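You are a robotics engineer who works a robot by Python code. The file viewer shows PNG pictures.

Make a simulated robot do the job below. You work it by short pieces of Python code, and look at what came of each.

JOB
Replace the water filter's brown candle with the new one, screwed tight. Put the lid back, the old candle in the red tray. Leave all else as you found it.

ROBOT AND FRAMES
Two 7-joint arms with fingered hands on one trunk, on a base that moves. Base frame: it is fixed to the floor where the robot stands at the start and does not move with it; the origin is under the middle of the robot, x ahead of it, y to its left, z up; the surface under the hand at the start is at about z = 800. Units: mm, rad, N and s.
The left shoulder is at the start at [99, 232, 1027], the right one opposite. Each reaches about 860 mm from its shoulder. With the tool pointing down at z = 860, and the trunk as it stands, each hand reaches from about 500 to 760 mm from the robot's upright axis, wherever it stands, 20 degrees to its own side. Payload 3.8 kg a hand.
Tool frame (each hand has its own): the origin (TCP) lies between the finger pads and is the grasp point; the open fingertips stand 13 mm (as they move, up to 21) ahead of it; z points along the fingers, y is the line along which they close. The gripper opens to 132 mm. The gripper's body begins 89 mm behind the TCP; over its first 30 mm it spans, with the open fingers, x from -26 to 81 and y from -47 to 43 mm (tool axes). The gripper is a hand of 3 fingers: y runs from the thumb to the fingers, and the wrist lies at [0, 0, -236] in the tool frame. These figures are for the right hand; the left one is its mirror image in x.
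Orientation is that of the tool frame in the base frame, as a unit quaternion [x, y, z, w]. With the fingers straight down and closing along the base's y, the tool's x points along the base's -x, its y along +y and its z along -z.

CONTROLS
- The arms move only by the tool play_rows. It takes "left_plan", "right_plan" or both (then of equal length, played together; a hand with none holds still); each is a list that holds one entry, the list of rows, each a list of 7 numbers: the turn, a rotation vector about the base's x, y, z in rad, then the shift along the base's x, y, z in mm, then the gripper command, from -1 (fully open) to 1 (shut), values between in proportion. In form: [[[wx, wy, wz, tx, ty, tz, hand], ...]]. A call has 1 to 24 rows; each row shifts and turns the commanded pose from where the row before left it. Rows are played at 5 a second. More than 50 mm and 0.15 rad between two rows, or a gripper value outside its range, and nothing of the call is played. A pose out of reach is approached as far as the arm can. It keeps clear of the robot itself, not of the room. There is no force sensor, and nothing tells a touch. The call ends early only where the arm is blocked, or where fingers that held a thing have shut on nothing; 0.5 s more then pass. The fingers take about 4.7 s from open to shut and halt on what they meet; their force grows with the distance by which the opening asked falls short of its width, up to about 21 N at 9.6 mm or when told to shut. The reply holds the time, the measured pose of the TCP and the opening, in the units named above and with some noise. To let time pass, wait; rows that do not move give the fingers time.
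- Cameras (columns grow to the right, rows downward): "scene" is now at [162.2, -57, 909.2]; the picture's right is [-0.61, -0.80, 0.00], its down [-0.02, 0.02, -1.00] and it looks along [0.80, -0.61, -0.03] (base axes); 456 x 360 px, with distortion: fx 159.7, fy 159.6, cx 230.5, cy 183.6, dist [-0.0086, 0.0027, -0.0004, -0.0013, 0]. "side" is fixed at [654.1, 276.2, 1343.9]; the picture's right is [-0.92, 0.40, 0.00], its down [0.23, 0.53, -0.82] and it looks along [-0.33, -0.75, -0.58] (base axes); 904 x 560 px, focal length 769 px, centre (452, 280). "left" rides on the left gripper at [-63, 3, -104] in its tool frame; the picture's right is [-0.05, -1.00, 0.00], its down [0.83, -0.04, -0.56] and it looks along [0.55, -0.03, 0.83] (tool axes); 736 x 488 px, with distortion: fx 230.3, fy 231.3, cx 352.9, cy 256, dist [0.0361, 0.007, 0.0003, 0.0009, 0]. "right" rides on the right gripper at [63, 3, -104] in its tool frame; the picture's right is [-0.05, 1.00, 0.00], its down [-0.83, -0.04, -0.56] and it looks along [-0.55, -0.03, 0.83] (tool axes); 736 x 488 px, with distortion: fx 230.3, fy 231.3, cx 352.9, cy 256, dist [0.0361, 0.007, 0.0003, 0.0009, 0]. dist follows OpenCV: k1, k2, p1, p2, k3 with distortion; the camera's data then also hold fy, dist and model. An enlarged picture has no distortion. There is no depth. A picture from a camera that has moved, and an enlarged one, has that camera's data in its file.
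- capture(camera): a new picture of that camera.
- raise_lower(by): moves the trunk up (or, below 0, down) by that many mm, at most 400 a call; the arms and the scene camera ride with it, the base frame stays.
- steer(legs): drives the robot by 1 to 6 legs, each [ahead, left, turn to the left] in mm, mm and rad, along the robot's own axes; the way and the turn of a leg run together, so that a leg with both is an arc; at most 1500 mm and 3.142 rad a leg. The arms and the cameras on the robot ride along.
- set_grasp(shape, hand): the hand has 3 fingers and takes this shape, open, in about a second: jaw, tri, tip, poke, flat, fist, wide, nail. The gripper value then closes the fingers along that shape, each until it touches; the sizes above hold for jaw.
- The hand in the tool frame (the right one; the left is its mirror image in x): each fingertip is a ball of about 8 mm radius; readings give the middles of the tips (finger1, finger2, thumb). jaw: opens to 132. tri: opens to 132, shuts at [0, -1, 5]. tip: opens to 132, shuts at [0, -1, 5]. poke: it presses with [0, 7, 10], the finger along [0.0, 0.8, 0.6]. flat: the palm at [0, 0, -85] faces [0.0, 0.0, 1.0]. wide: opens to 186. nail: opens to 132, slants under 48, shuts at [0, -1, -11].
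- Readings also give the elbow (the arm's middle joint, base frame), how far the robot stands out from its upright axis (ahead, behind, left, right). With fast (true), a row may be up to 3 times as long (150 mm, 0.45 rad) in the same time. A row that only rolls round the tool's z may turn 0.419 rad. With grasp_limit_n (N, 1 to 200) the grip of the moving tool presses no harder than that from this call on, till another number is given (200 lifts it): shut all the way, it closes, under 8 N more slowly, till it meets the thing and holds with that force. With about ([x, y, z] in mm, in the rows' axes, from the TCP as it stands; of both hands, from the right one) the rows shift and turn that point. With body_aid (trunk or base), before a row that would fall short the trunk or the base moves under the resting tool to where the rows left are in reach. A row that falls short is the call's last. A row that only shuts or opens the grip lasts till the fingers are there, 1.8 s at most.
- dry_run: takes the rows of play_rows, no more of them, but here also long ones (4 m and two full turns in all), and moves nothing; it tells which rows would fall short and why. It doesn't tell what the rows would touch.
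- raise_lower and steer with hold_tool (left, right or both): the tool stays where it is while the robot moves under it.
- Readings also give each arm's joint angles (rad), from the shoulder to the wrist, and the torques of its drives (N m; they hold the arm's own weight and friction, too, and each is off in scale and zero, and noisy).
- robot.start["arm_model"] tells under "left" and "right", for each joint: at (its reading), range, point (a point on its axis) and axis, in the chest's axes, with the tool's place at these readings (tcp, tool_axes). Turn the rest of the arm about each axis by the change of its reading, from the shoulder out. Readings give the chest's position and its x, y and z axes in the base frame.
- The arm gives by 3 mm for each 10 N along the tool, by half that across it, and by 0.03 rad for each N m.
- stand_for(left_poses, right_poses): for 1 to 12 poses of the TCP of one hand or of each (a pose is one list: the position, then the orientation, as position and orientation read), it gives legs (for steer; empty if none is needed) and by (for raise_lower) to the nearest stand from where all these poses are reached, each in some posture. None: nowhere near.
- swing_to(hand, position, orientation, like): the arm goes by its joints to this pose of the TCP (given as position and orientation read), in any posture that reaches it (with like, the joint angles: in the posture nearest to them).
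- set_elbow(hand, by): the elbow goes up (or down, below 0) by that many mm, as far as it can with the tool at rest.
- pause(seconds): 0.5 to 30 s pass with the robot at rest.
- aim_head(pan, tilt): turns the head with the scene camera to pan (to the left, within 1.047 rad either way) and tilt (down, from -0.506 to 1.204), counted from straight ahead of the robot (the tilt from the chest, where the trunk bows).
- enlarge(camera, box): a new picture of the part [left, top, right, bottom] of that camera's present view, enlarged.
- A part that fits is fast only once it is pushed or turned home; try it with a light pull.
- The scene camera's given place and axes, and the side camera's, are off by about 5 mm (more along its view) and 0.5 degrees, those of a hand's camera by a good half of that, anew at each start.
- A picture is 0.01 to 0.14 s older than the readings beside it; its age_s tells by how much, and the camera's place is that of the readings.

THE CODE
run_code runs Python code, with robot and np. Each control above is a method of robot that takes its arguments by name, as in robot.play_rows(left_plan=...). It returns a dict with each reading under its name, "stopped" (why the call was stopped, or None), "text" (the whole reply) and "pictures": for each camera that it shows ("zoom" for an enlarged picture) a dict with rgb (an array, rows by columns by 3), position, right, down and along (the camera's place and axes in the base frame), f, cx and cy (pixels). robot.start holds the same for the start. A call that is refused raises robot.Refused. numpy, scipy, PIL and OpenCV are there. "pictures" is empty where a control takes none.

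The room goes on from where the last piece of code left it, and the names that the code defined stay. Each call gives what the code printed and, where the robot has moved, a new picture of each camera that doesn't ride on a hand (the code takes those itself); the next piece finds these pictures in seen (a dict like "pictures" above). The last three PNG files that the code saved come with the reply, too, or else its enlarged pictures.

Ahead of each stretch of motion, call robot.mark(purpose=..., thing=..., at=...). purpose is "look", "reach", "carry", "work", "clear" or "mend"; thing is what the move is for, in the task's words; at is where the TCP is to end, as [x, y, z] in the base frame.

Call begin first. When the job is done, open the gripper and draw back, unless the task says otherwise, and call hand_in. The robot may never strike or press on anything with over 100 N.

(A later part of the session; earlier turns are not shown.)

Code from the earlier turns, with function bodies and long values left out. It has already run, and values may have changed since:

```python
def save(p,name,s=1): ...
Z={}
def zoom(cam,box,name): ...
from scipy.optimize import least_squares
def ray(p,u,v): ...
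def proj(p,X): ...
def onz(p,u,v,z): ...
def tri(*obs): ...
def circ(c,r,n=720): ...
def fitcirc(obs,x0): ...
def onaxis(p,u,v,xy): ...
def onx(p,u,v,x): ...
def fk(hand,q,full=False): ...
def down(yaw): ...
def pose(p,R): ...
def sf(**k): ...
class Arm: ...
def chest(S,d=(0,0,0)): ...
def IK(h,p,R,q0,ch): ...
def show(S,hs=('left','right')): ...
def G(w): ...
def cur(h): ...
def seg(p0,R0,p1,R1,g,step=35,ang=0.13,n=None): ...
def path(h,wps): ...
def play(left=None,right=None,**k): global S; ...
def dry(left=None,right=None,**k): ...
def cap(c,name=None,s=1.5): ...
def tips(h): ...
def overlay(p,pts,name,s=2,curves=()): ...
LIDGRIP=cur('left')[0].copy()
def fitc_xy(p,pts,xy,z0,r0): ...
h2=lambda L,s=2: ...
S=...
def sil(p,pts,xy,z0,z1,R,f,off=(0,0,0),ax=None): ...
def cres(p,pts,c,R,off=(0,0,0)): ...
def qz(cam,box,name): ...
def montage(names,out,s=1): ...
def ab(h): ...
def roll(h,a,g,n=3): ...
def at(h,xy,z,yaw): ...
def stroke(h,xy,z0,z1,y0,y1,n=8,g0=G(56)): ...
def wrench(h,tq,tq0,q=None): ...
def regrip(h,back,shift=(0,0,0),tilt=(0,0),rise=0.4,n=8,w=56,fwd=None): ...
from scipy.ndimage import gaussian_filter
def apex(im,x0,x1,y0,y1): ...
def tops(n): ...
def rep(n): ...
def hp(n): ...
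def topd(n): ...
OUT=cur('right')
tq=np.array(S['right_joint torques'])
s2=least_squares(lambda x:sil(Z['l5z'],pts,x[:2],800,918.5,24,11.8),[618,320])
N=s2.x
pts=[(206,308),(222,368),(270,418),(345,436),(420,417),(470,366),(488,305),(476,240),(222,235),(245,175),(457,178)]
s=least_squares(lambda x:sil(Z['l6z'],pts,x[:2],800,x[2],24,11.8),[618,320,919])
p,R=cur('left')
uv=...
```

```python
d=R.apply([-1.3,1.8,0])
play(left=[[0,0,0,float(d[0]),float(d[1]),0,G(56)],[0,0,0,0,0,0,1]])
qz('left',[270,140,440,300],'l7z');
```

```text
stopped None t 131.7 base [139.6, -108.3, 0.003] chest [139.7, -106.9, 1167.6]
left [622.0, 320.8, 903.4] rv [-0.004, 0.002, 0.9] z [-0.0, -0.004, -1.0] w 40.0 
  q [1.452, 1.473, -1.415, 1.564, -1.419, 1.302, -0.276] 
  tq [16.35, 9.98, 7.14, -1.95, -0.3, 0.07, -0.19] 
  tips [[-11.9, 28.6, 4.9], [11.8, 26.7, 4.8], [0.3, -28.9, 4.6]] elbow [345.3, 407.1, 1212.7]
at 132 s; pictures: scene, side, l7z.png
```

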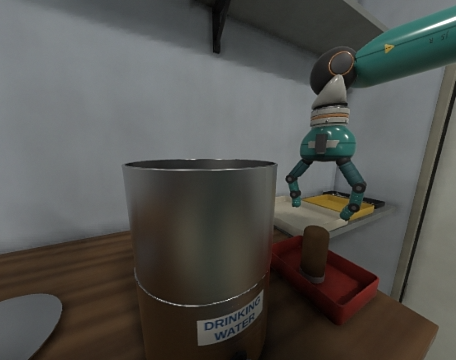

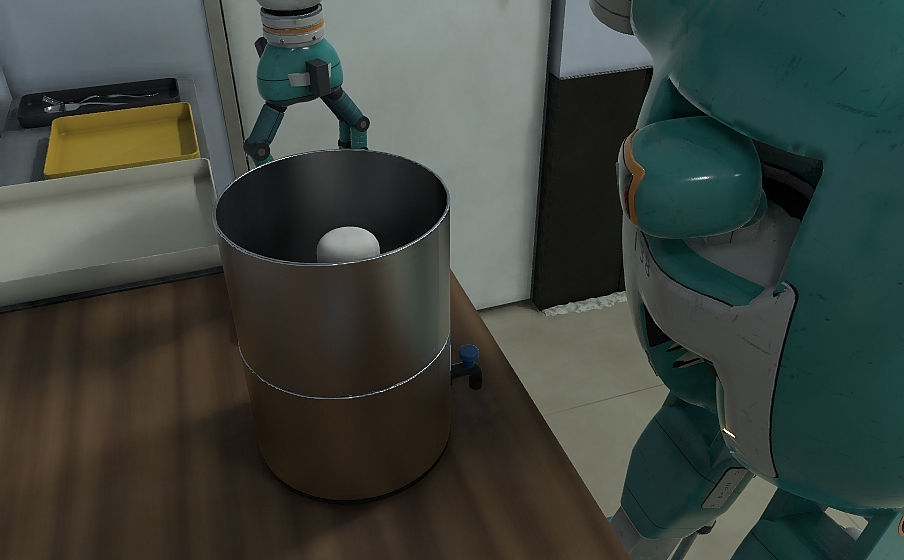

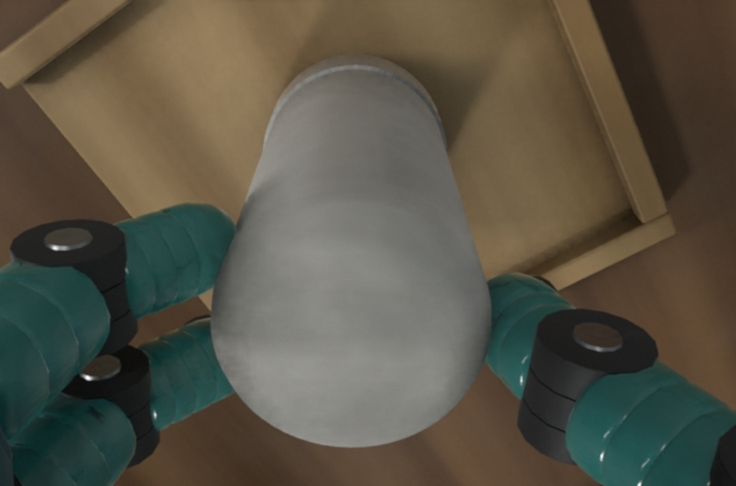

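```python
lr=path('left',[([622,320,945],down(0.9),1,dict(n=2)),([605,215,1050],down(1.15),1),([580,60,1150],down(1.4),1),([556,-90,1183],down(1.6),1),([528,-279,1183],down(1.8),1)])
r=robot.dry_run(left_plan=[lr[:24]]);print(len(lr),r['text'])
if 'every row is in reach' in r['text']:
    robot.mark(purpose='carry',thing='new candle',at=[528,-279,1040])
    play(left=lr)
    qz('scene',[170,60,300,175],'n_scene');qz('side',[200,40,460,200],'n_side')
    qz('left',[250,100,440,230],'stud1')
    save(Z['n_scene'],'n_scene.png',2);save(Z['n_side'],'n_side.png');save(Z['stud1'],'stud1.png',1.5)
```

```text
24 every row is in reach
left fingertips at the last pose, as now bent (base frame): [[497.0, -270.0, 1178.0], [504.0, -293.0, 1178.0], [556.0, -269.0, 1179.0]]
stopped None t 137.0 base [139.6, -108.4, 0.003] chest [138.9, -107.3, 1168.5]
left [527.5, -273.7, 1184.4] rv [0.011, -0.0, 1.799] z [-0.008, 0.006, -1.0] w 40.0 
  q [2.377, 0.197, -1.312, 0.942, -1.058, 1.772, 1.545] 
  tq [20.29, 13.46, 5.02, -2.93, -0.31, 0.05, -0.1] 
  tips [[-11.9, 28.6, 4.9], [11.8, 26.7, 4.8], [0.3, -28.9, 4.6]] elbow [430.4, -1.0, 1350.4]
at 137 s; pictures: scene, side, n_scene.png, n_side.png, stud1.png
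```

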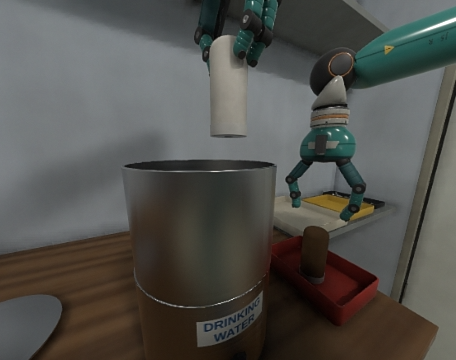

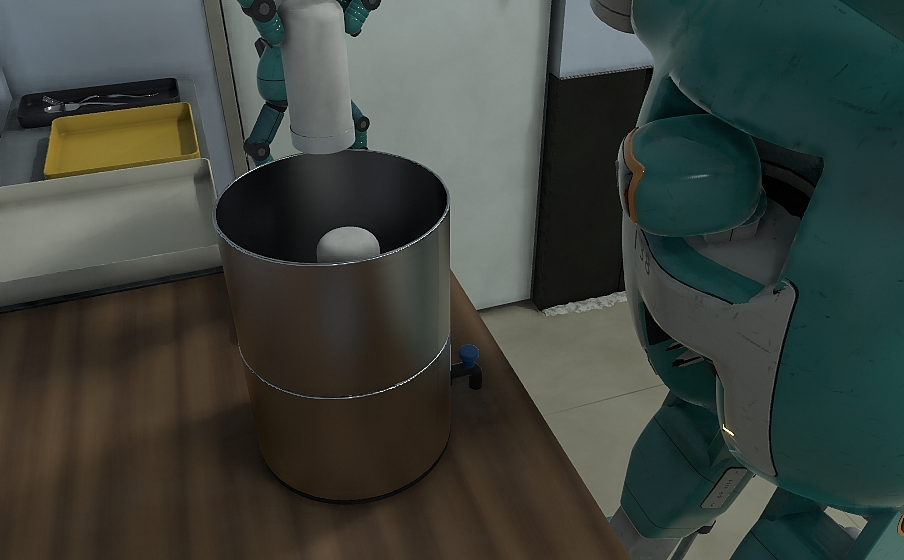

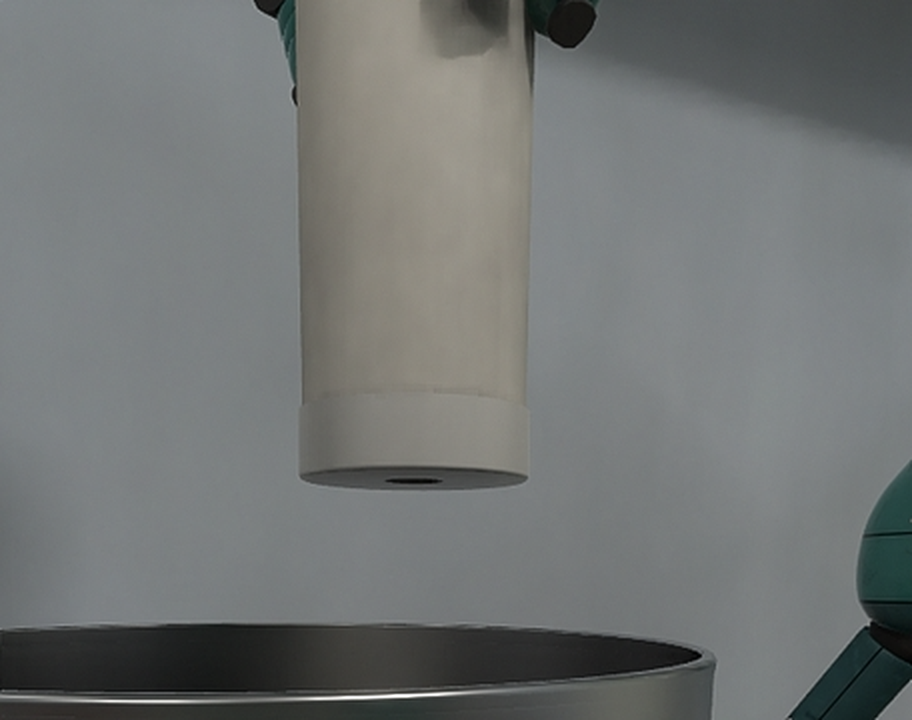

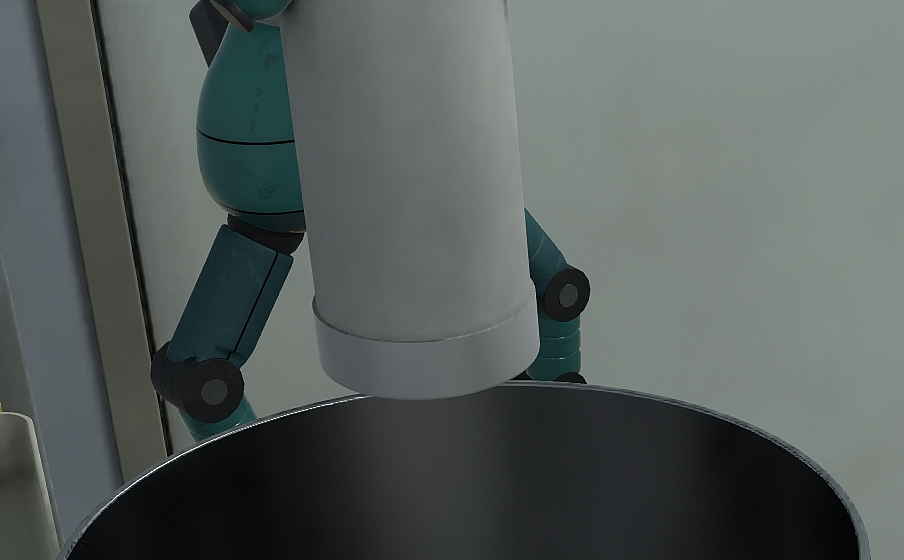

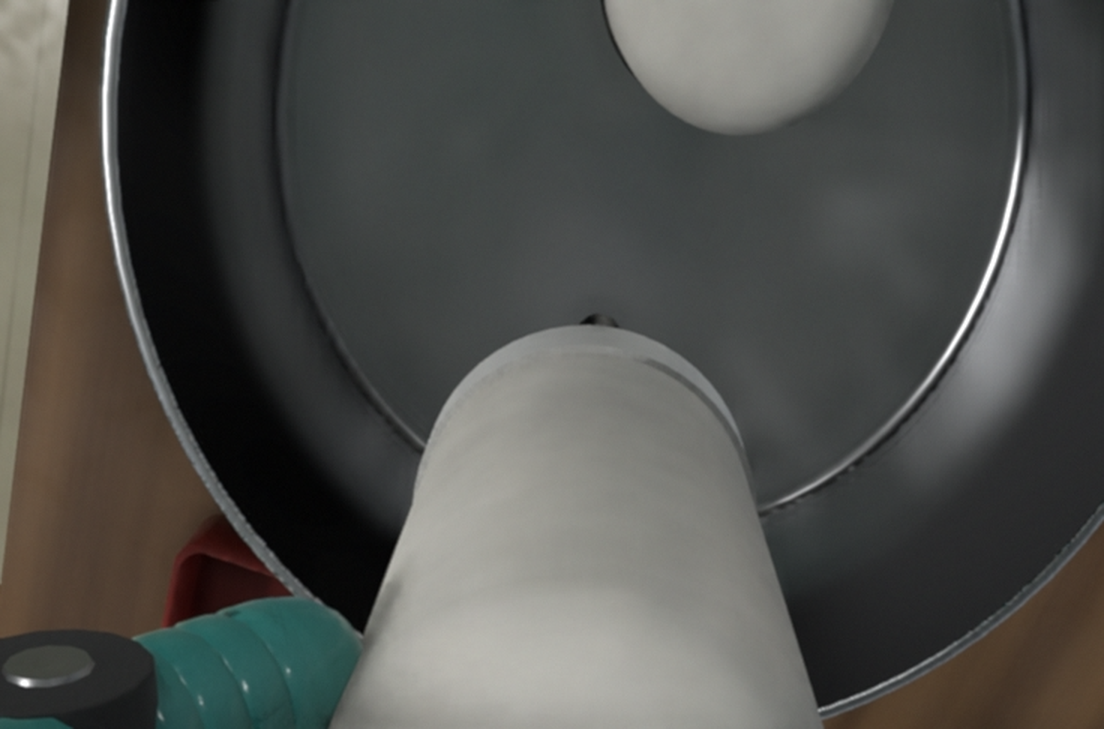

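```python
def axisfit(obs,z):
    planes=[]
    for p,rows in obs:
        m=[]
        for a,b in rows:
            o,r1=ray(p,*a);o,r2=ray(p,*b);m.append((r1,r2))
        n1=np.cross(m[0][0],m[1][0]);n2=np.cross(m[0][1],m[1][1]);n=n1/np.linalg.norm(n1)+n2/np.linalg.norm(n2)
        planes.append((o,n/np.linalg.norm(n)))
    d=np.cross(planes[0][1],planes[1][1]);d/=d[2]
    A=np.array([planes[0][1],planes[1][1],[0,0,1]]);b=[planes[0][0]@planes[0][1],planes[1][0]@planes[1][1],z]
    return np.linalg.solve(A,b),d[:2]*1000
def edge(p,x,y,w=5):
    im=gaussian_filter(p['rgb'].astype(float),(2,0.7,0));r=im[y,x-w:x+w+1];g=np.linalg.norm(np.diff(r,axis=0),axis=1)
    i=int(np.clip(g.argmax(),1,len(g)-2));o=0.5*(g[i-1]-g[i+1])/(g[i-1]-2*g[i]+g[i+1])
    return (x-w+i+0.5+o+0.5,y+0.5)
def rowsE(n,L): return (Z[n],[(edge(Z[n],a,y),edge(Z[n],b,y)) for a,b,y in L])
print('old',axisfit([rowsE('ref_scene',[(164,278,65),(166,275,195)]),rowsE('ref_side',[(268,495,30),(300,516,275)])],1090))
print('new',axisfit([rowsE('n_scene',[(149,266,65),(151,263,190)]),rowsE('n_side',[(285,512,50),(312,528,265)])],1090))
print('old bottom',onaxis(Z['ref_scene'],220,241.5,OUT[0][:2])[0],'new bottom',onaxis(Z['n_scene'],207,240,(525,-274))[0])
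print(Z['ref_scene']['position'],Z['n_scene']['position'])
print('stud R',onz(Z['stud0'],591/1.5,285/1.5,935),onz(Z['stud0'],592/1.5,293/1.5,944))
print('stud L (near edge)',onz(Z['stud1'],599/1.5,313/1.5,935))
fl=h2([(380,93),(300,165),(240,255),(215,380),(232,510),(300,630),(720,110),(810,190),(868,300),(882,420),(855,545)],1.5)
s=least_squares(lambda x:cres(Z['stud0'],fl,[x[0],x[1],935],x[2]),[528,-238,88]);print('floor R',s.x,np.abs(s.fun).max())
fl=h2([(287,10),(277,120),(292,240),(340,350),(410,440),(780,505),(880,440),(970,310),(1018,170),(1020,30)],1.5)
s=least_squares(lambda x:cres(Z['stud1'],fl,[x[0],x[1],935],x[2]),[528,-238,88]);print('floor L',s.x,np.abs(s.fun).max())
bs=h2([(432,430),(470,373),(520,340),(590,325),(660,343),(710,383),(740,435)],1.5)
s=least_squares(lambda x:cres(Z['stud1'],bs,[x[0],x[1],1089],x[2]),[528,-278,25]);print('base L',s.x,np.abs(s.fun).max())
```

```text
old (array([ 524.23, -280.97, 1090.  ]), array([ 0.67, -6.89]))
new (array([ 523.03, -273.78, 1090.  ]), array([ 1.15, -9.07]))
old bottom [ 526.76 -282.61 1090.43] new bottom [ 524.57 -274.73 1091.4 ]
[ 329.8 -158.4 1071. ] [ 329.9 -158.7 1071.9]
stud R [ 526.55 -284.48  935.  ] [ 526.31 -284.21  944.  ]
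stud L (near edge) [ 525.48 -277.52  935.  ]
floor R [ 527.84 -242.89   88.71] 1.0359051488092916
floor L [ 528.14 -244.31   87.64] 1.0558539133141096
base L [ 523.72 -277.35   24.98] 0.13648481430398363
at 137 s; pictures: none, as the robot has not moved
```

```python
play(left=[[0,0,0,3.2,-6.5,-20,1]]+[[0,0,0,0,0,-28,1]]*3+[[0,0,0,0,0,-18,1],[0,0,0,0,0,-9,1]])
tqL0=np.array(S['left_joint torques'])
qz('side',[270,140,390,240],'n1');qz('left',[220,60,490,300],'n1l');qz('scene',[170,90,300,205],'n1s')
save(Z['n1l'],'n1l.png',2);save(Z['n1s'],'n1s.png',2)
```

```text
stopped None t 138.7 base [139.6, -108.3, 0.003] chest [139.0, -107.0, 1168.5]
left [530.2, -282.3, 1053.5] rv [0.007, -0.002, 1.796] z [-0.003, 0.005, -1.0] w 40.0 
  q [2.187, 0.19, -1.419, 1.185, -1.171, 1.527, 1.66] 
  tq [21.19, 11.73, 6.78, -2.66, -0.23, 0.07, -0.18] 
  tips [[-11.9, 28.6, 4.9], [11.8, 26.7, 4.8], [0.3, -28.9, 4.6]] elbow [464.9, 9.6, 1293.4]
at 139 s; pictures: scene, side, n1.png, n1l.png, n1s.png
```

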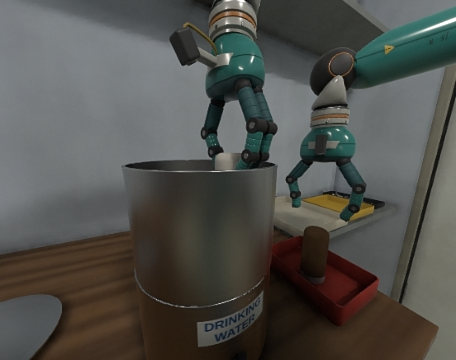

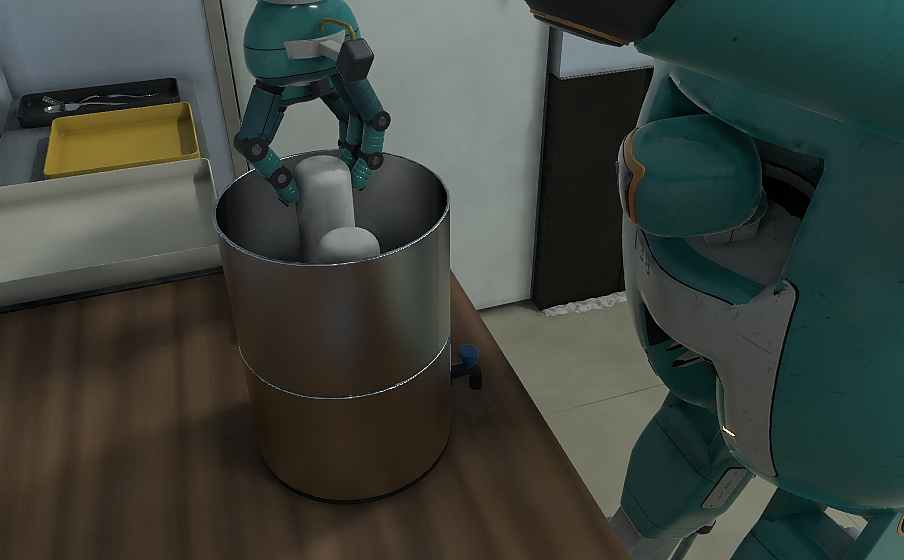

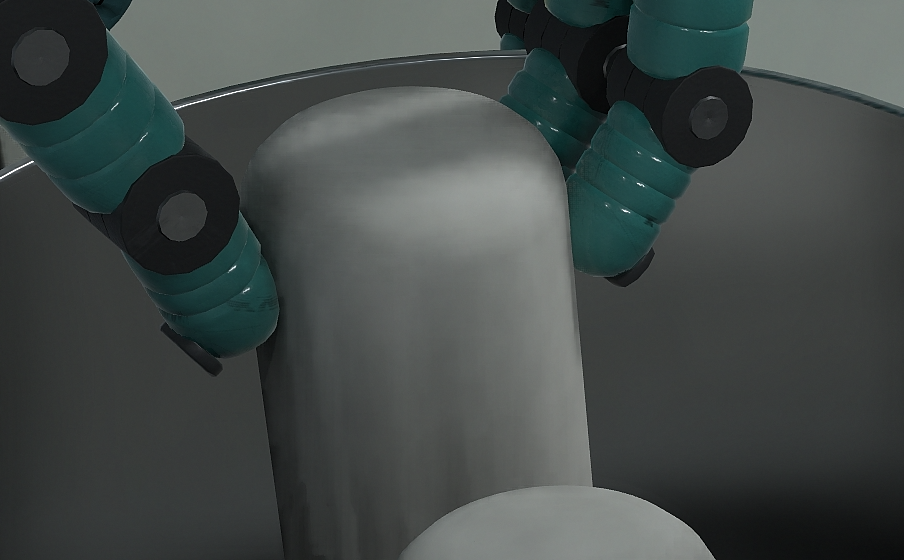

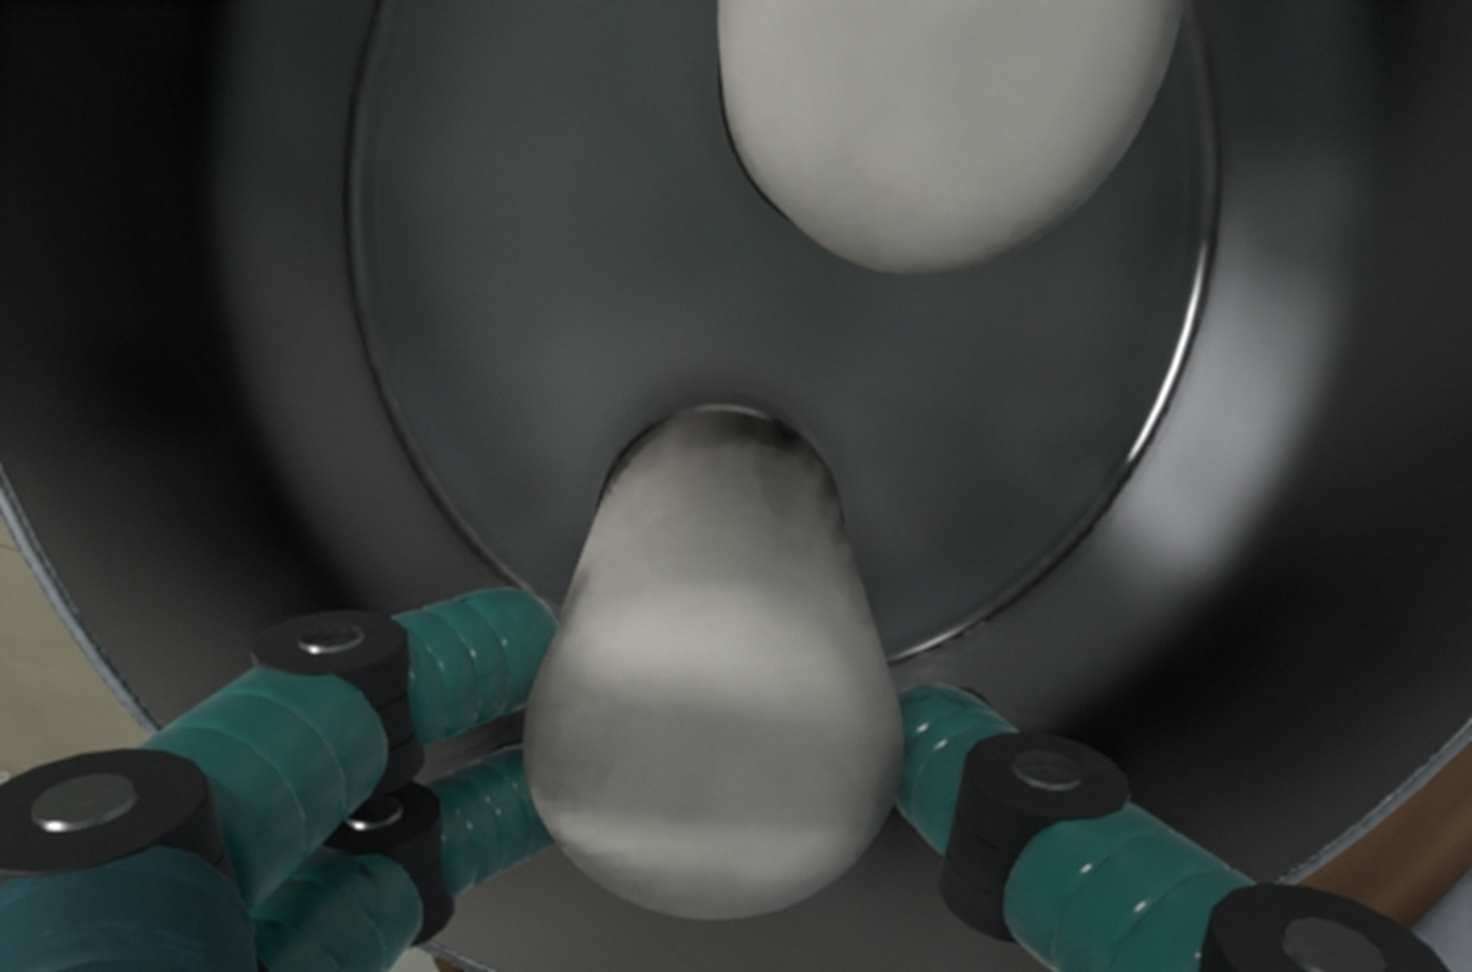

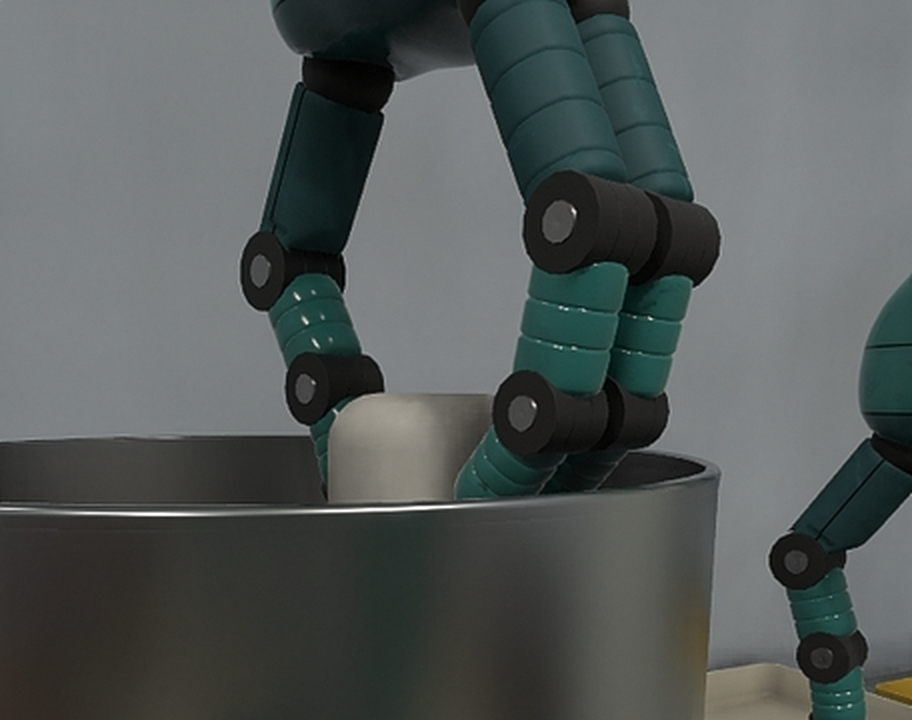

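```python
p=Z['n1l']
fl=h2([(378,10),(355,100),(348,200),(360,320),(395,430),(445,515),(505,576),(905,657),(980,625),(1070,548),(1140,450),(1190,335),(1215,220),(1214,110)])
s=least_squares(lambda x:cres(p,fl,[x[0],x[1],935],x[2]),[528,-238,88]);print('floor',s.x,np.abs(s.fun).max());fc=s.x[:2]
# base centre: carry over from the earlier picture in the camera's frame
q=Z['stud1'];c=np.array([523.72,-277.35,1089])-q['position'];cc=[c@q[k] for k in ('right','down','along')]
bc=p['position']+sum(a*p[k] for a,k in zip(cc,('right','down','along')));print('base',bc,'rel',bc[:2]-fc,'want',[-1.35,-39.6])
def sideline(n,L):
    pp,rows=rowsE(n,L);m=[(ray(pp,*a)[1],ray(pp,*b)[1]) for a,b in rows];o=pp['position']
    n1=np.cross(m[0][0],m[1][0]);n2=np.cross(m[0][1],m[1][1]);nn=n1/np.linalg.norm(n1)+n2/np.linalg.norm(n2)
    return [round(float((o@nn-nn[1]*-280.4-nn[2]*z)/nn[0]),2) for z in (1030,940)]
print('new',sideline('n1',[(258,581,360),(273,591,475)]))
print('old t22',sideline('t22',[(193,624,280),(215,639,445)]))
print('old top0',sideline('top0',[(207,634,310),(225,646,455)]))
```

```text
floor [ 529.42 -245.66   87.67] 0.8529028375631071
base [ 528.34 -285.02  956.73] rel [ -1.08 -39.36] want [-1.35, -39.6]
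new [526.41, 526.36]
old t22 [526.23, 526.11]
old top0 [525.43, 525.92]
at 139 s; pictures: none, as the robot has not moved
```

```python
robot.mark(purpose='work',thing='new candle',at=[530,-282,1035])
def topn(n):
    qz('side',[270,165,390,240],n)
    b=apex(Z[n]['rgb'],340,470,5,160);w=apex(Z[n]['rgb'],560,650,430,500)
    print(n,np.array(b),np.array(w),round(w[1]-b[1],1));return w[1]-b[1]
play(left=[[0,0,0,0,0,-7,1],[0,0,0,0,0,-4,1],[0,0,0,0,0,-3,1],[0,0,0,0,0,-2,1]])
print(wrench('left',S['left_joint torques'],tqL0));topn('n2');
```

```text
stopped None t 139.7 base [139.6, -108.3, 0.003] chest [138.8, -106.9, 1168.4]
left [532.2, -283.7, 1039.3] rv [0.009, -0.002, 1.796] z [-0.005, 0.007, -1.0] w 40.0 
  q [2.182, 0.183, -1.456, 1.19, -1.164, 1.489, 1.656] 
  tq [18.25, 9.0, 4.33, -2.47, -0.31, 0.08, -0.17] 
  tips [[-11.9, 28.6, 4.9], [11.8, 26.7, 4.8], [0.3, -28.9, 4.6]] elbow [466.5, 9.3, 1293.0]
[ 1.79 -2.38 -8.07  0.58  0.34  0.01]
n2 [398.85  38.11] [601.64 459.64] 421.5
at 140 s; pictures: scene, side, n2.png
```

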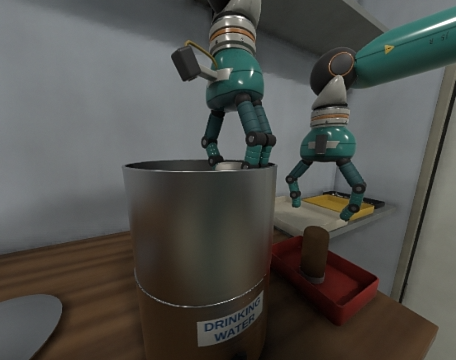

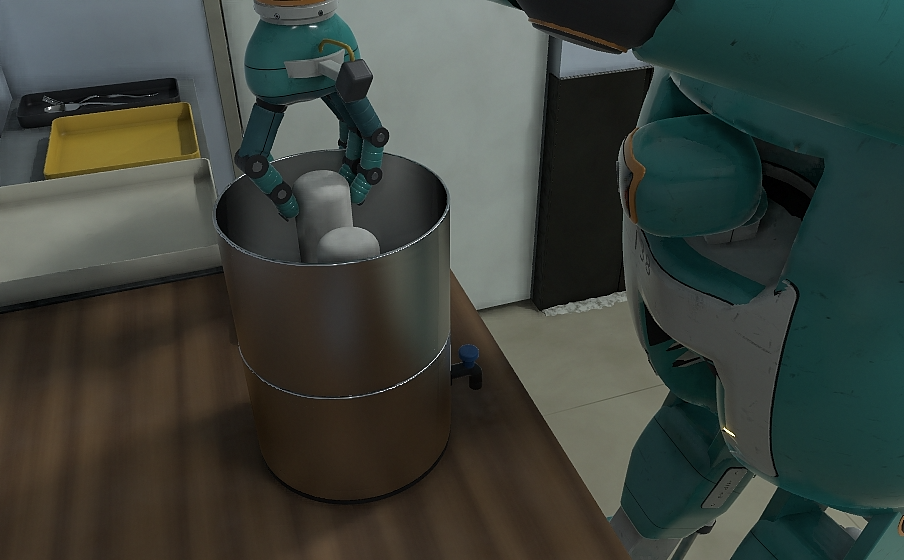

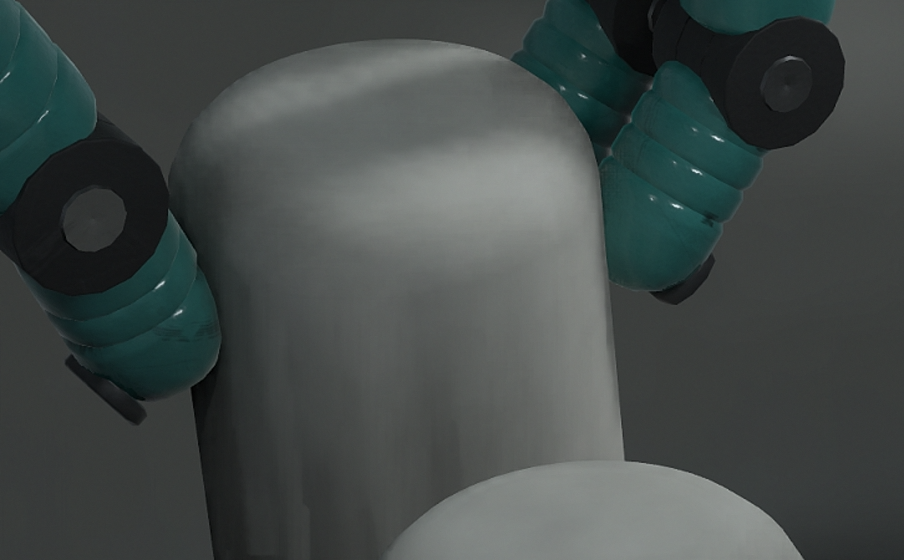

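```python
from scipy.ndimage import map_coordinates
def floorfit(p,c0):
    # dark line at the floor's edge, found along radial lines
    g=gaussian_filter(p['rgb'].astype(float).mean(2),1);pts=[]
    for a in np.radians(np.r_[np.arange(165,236,4),np.arange(310,400,4)]):
        rr=np.linspace(82,94,121);X=np.c_[c0[0]+rr*np.cos(a),c0[1]+rr*np.sin(a),np.full(121,935)];uv=proj(p,X)
        if uv[:,1].min()<3: continue
        v=map_coordinates(g,[uv[:,1]-.5,uv[:,0]-.5],order=1);v=np.abs(v-np.linspace(v[0],v[-1],121));i=v.argmax();pts.append(X[i,:2])
    pts=np.array(pts);s=least_squares(lambda x:np.hypot(*(pts-x[:2]).T)-x[2],[*c0,88],loss='soft_l1',f_scale=.4);return s.x
def basec(p): return p['position']+sum(a*p[k] for a,k in zip(cc,('right','down','along')))
qz('left',[220,60,490,300],'n2l')
for n in ['n1l','n2l']:
    f=floorfit(Z[n],basec(Z[n])[:2]+[1.3,39.5]);print(n,f,basec(Z[n]),basec(Z[n])[:2]-f[:2])
print('new',sideline('n2',[(192,618,395),(200,624,452)]))
overlay(Z['n2l'],[],'n2l',2,[circ(basec(Z['n2l']),25),circ([*f[:2],935],f[2])])
```

```text
n1l [ 528.87 -246.05   87.28] [ 528.34 -285.02  956.73] [ -0.53 -38.97]
n2l [ 528.39 -246.27   87.47] [ 529.34 -286.08  942.88] [  0.95 -39.81]
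new [528.1, 528.12]
at 140 s; pictures: n2l.png
```

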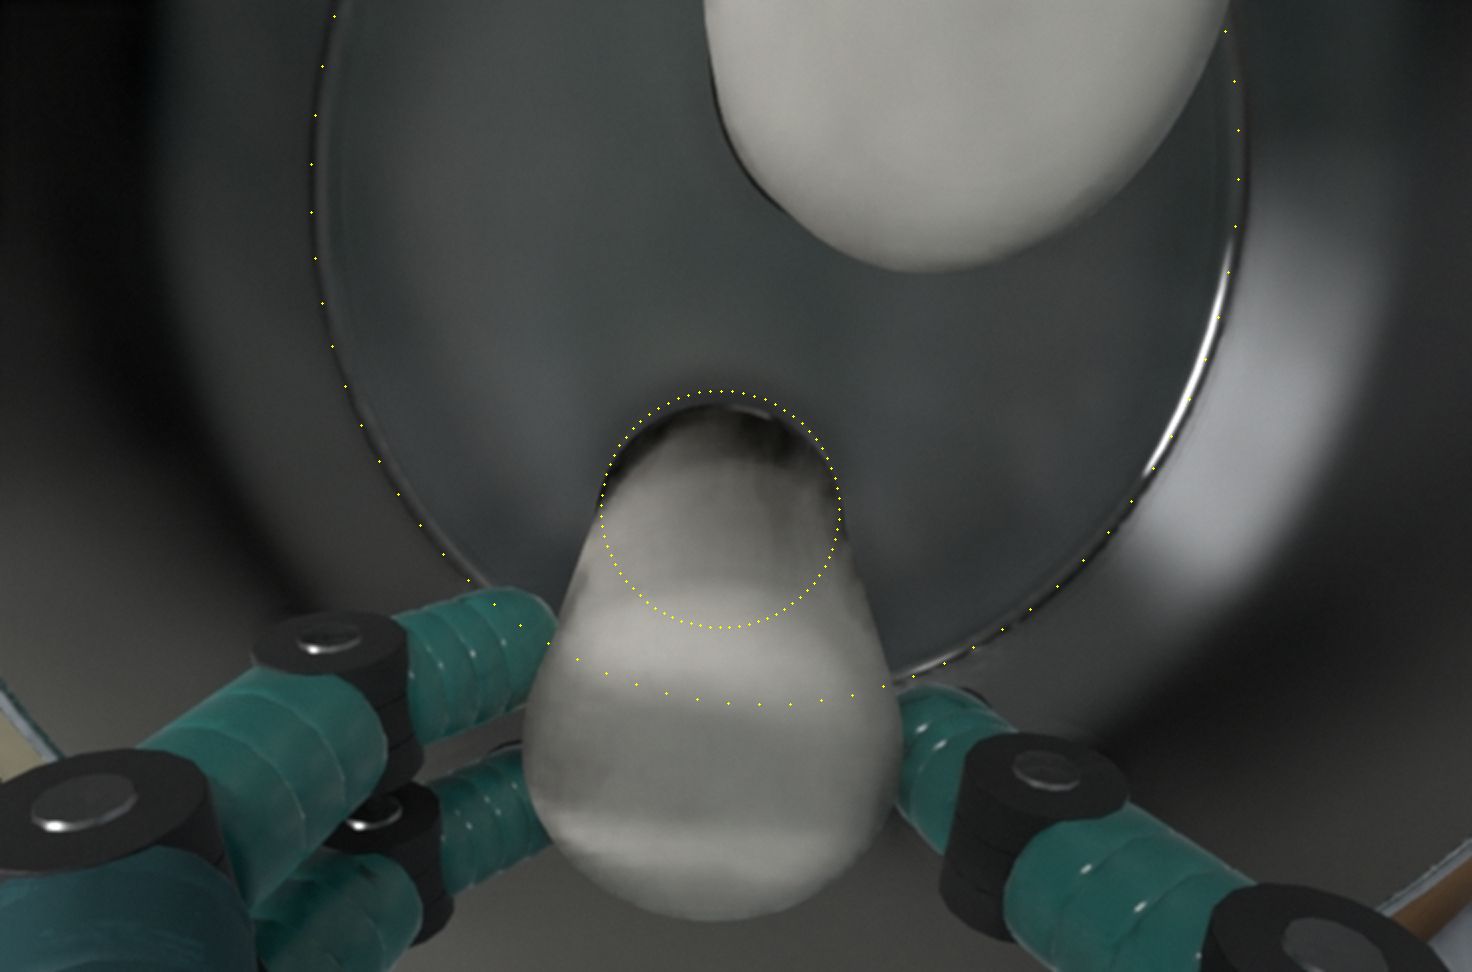

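```python
def meas(n):
    w=wrench('left',S['left_joint torques'],tqL0);print('wrench',w);d=topn(n)
    p=qz('left',[220,60,490,300],n+'l');f=floorfit(p,basec(p)[:2]+[1.3,39.5]);print('rel',basec(p)[:2]-f[:2],basec(p)[2]);return d,w
play(left=[[0,0,0,-1.4,0.5,1.2,1],[0,0,0,0,0,0,1]])
meas('n3');
```

```text
stopped None t 140.4 base [139.6, -108.3, 0.003] chest [139.1, -106.9, 1168.3]
left [531.1, -282.1, 1038.2] rv [0.007, -0.005, 1.796] z [-0.002, 0.007, -1.0] w 40.0 
  q [2.183, 0.187, -1.456, 1.201, -1.166, 1.485, 1.665] 
  tq [19.63, 8.7, 5.36, -2.12, 0.22, 0.13, -0.12] 
  tips [[-11.9, 28.6, 4.9], [11.8, 26.7, 4.8], [0.3, -28.9, 4.6]] elbow [465.3, 8.8, 1291.5]
wrench [-0.67 -2.71 -5.14  0.63  0.28  0.06]
n3 [406.89  37.62] [601.46 459.62] 422.0
rel [  0.36 -39.93] 941.2880021828
at 140 s; pictures: scene, side, n3.png, n3l.png
```

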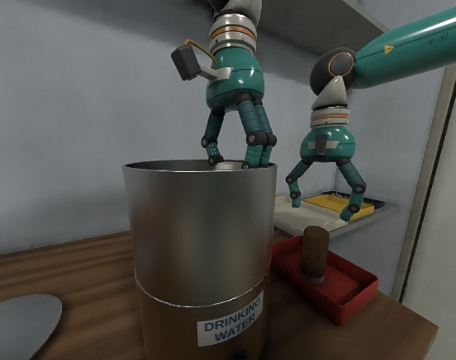

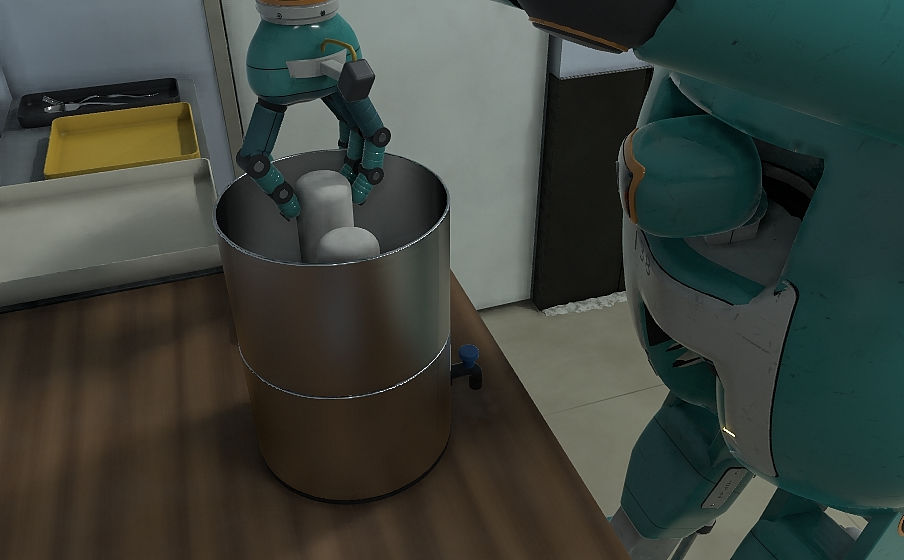

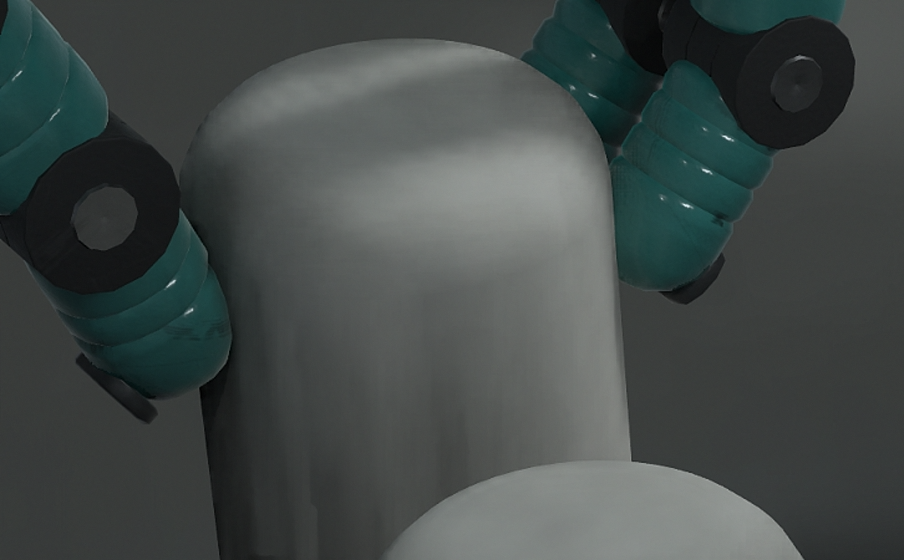

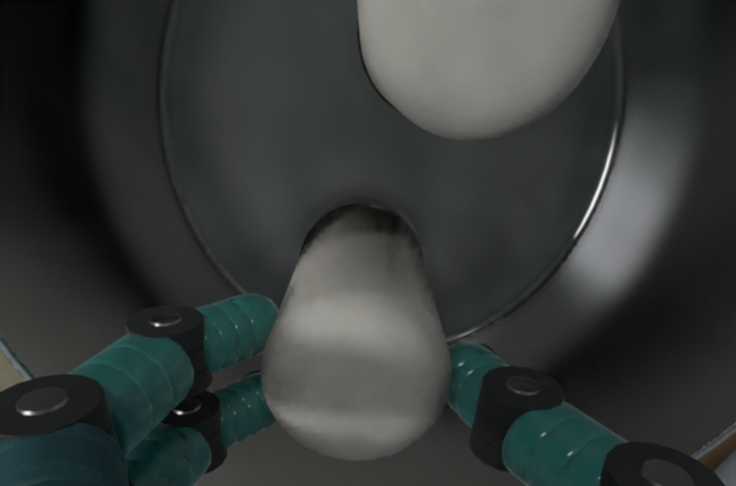

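```python
qz('scene',[205,140,285,190],'n3s');save(Z['n3s'],'n3s.png',3)
qz('left',[100,0,640,420],'n3w');save(Z['n3w'],'n3w.png',2)
print('new',sideline('n3',[(202,626,395),(209,631,452)]))
print('top n1s',onaxis(Z['n1s'],205,197,(528,-282))[0])
f=floorfit(Z['stud1'],[528.1,-244.3]);print(f)
im=Z['stud1']['rgb'][190:240,360:440];save({'rgb':np.clip(im.astype(float)*2,0,255).astype(np.uint8)},'c.png',10)
```

```text
new [526.99, 528.04]
top n1s [ 531.01 -276.9  1069.42]
[ 527.41 -243.95   87.91]
at 140 s; pictures: n3s.png, n3w.png, c.png
```

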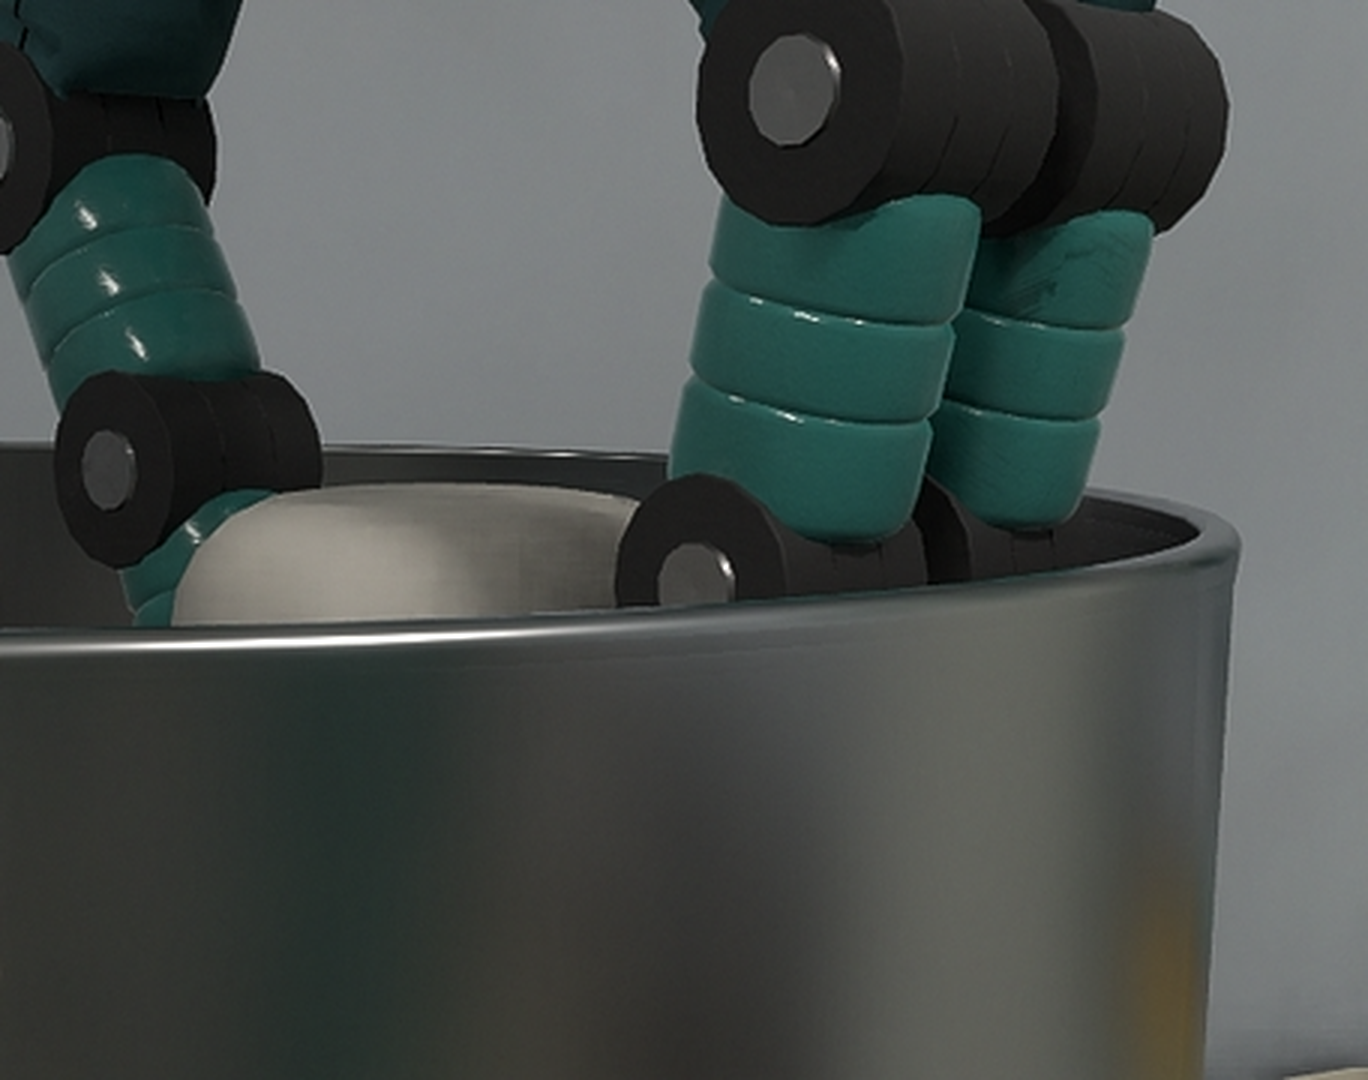

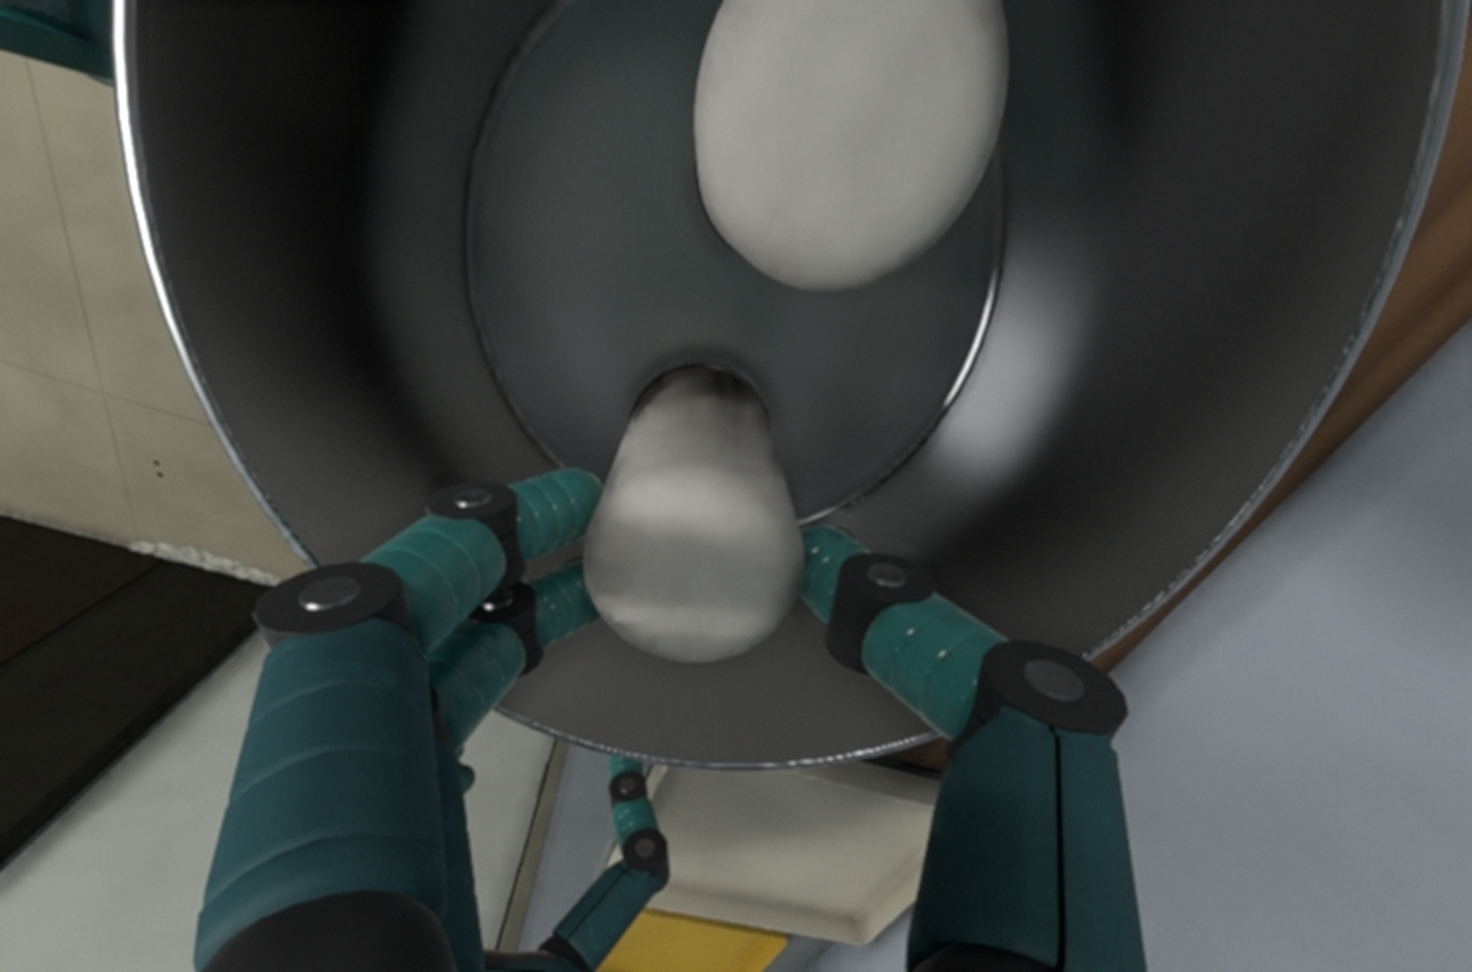

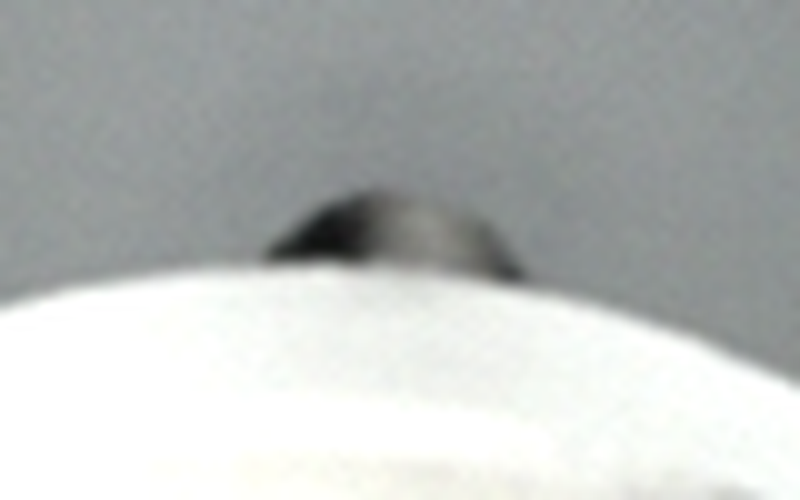

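```python
p=Z['n3w']
rim=h2([(111,20),(118,150),(150,310),(205,430),(290,550),(510,718),(620,759),(740,770),(850,762),(930,745),(1110,650),(1250,525),(1360,360),(1430,190),(1465,30)])
s=least_squares(lambda x:cres(p,rim,x,91.2),[528,-238,1055]);print('rim',s.x,np.abs(s.fun).max());rc=s.x
w_=h2([(718,5),(694,110),(704,205),(750,269),(820,291),(890,272),(950,221),(995,135),(1009,60)])
s=least_squares(lambda x:sil(p,w_,x[:2],990,x[2],24,11.8),[530,-200,1045]);print('white',s.x,np.abs(s.fun).max());wc=s.x
n_=h2([(584,560),(596,610),(635,648),(695,662),(755,645),(790,608),(803,560),(797,520),(597,500)])
s=least_squares(lambda x:sil(p,n_,x[:2],990,x[2],24,11.8),[528,-282,1055]);print('new',s.x,np.abs(s.fun).max());nc=s.x
print('want',2*rc[:2]-wc[:2],'rel rim',nc-rc,wc-rc)
```

```text
rim [ 529.68 -244.32 1050.98] 1.1233267580096964
white [ 531.2  -204.87 1038.51] 0.5581416621590662
new [ 528.76 -284.91 1049.06] 0.40976523686631516
want [ 528.15 -283.77] rel rim [ -0.92 -40.59  -1.92] [  1.53  39.45 -12.46]
at 140 s; pictures: none, as the robot has not moved
```

```python
def sl(n):
    im=Z[n]['rgb'];b=apex(im,340,470,5,160);dx=int(round(b[0]-406.9-(b[1]-37.6)*0.1))
    return sideline(n,[(205+dx,628+dx,420),(209+dx,631+dx,452)])
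play(left=[[0,0,0,-0.3,0.4,1.6,1],[0,0,0,-0.6,0.5,0,1]])
meas('n4');print(sl('n4'))
```

```text
stopped None t 141.0 base [139.6, -108.3, 0.003] chest [139.2, -107.0, 1168.2]
left [529.7, -280.3, 1038.8] rv [0.009, -0.002, 1.796] z [-0.005, 0.007, -1.0] w 40.0 
  q [2.183, 0.194, -1.456, 1.213, -1.164, 1.485, 1.669] 
  tq [20.67, 11.8, 6.79, -3.05, -0.1, 0.17, -0.23] 
  tips [[-11.9, 28.6, 4.9], [11.8, 26.7, 4.8], [0.3, -28.9, 4.6]] elbow [465.8, 9.3, 1289.3]
wrench [ 1.04 -0.08  0.07  0.09  0.39 -0.05]
n4 [424.78  44.01] [601.04 459.57] 415.6
rel [ -1.65 -37.14] 944.0515645644001
[525.15, 525.61]
at 141 s; pictures: scene, side, n4.png, n4l.png
```

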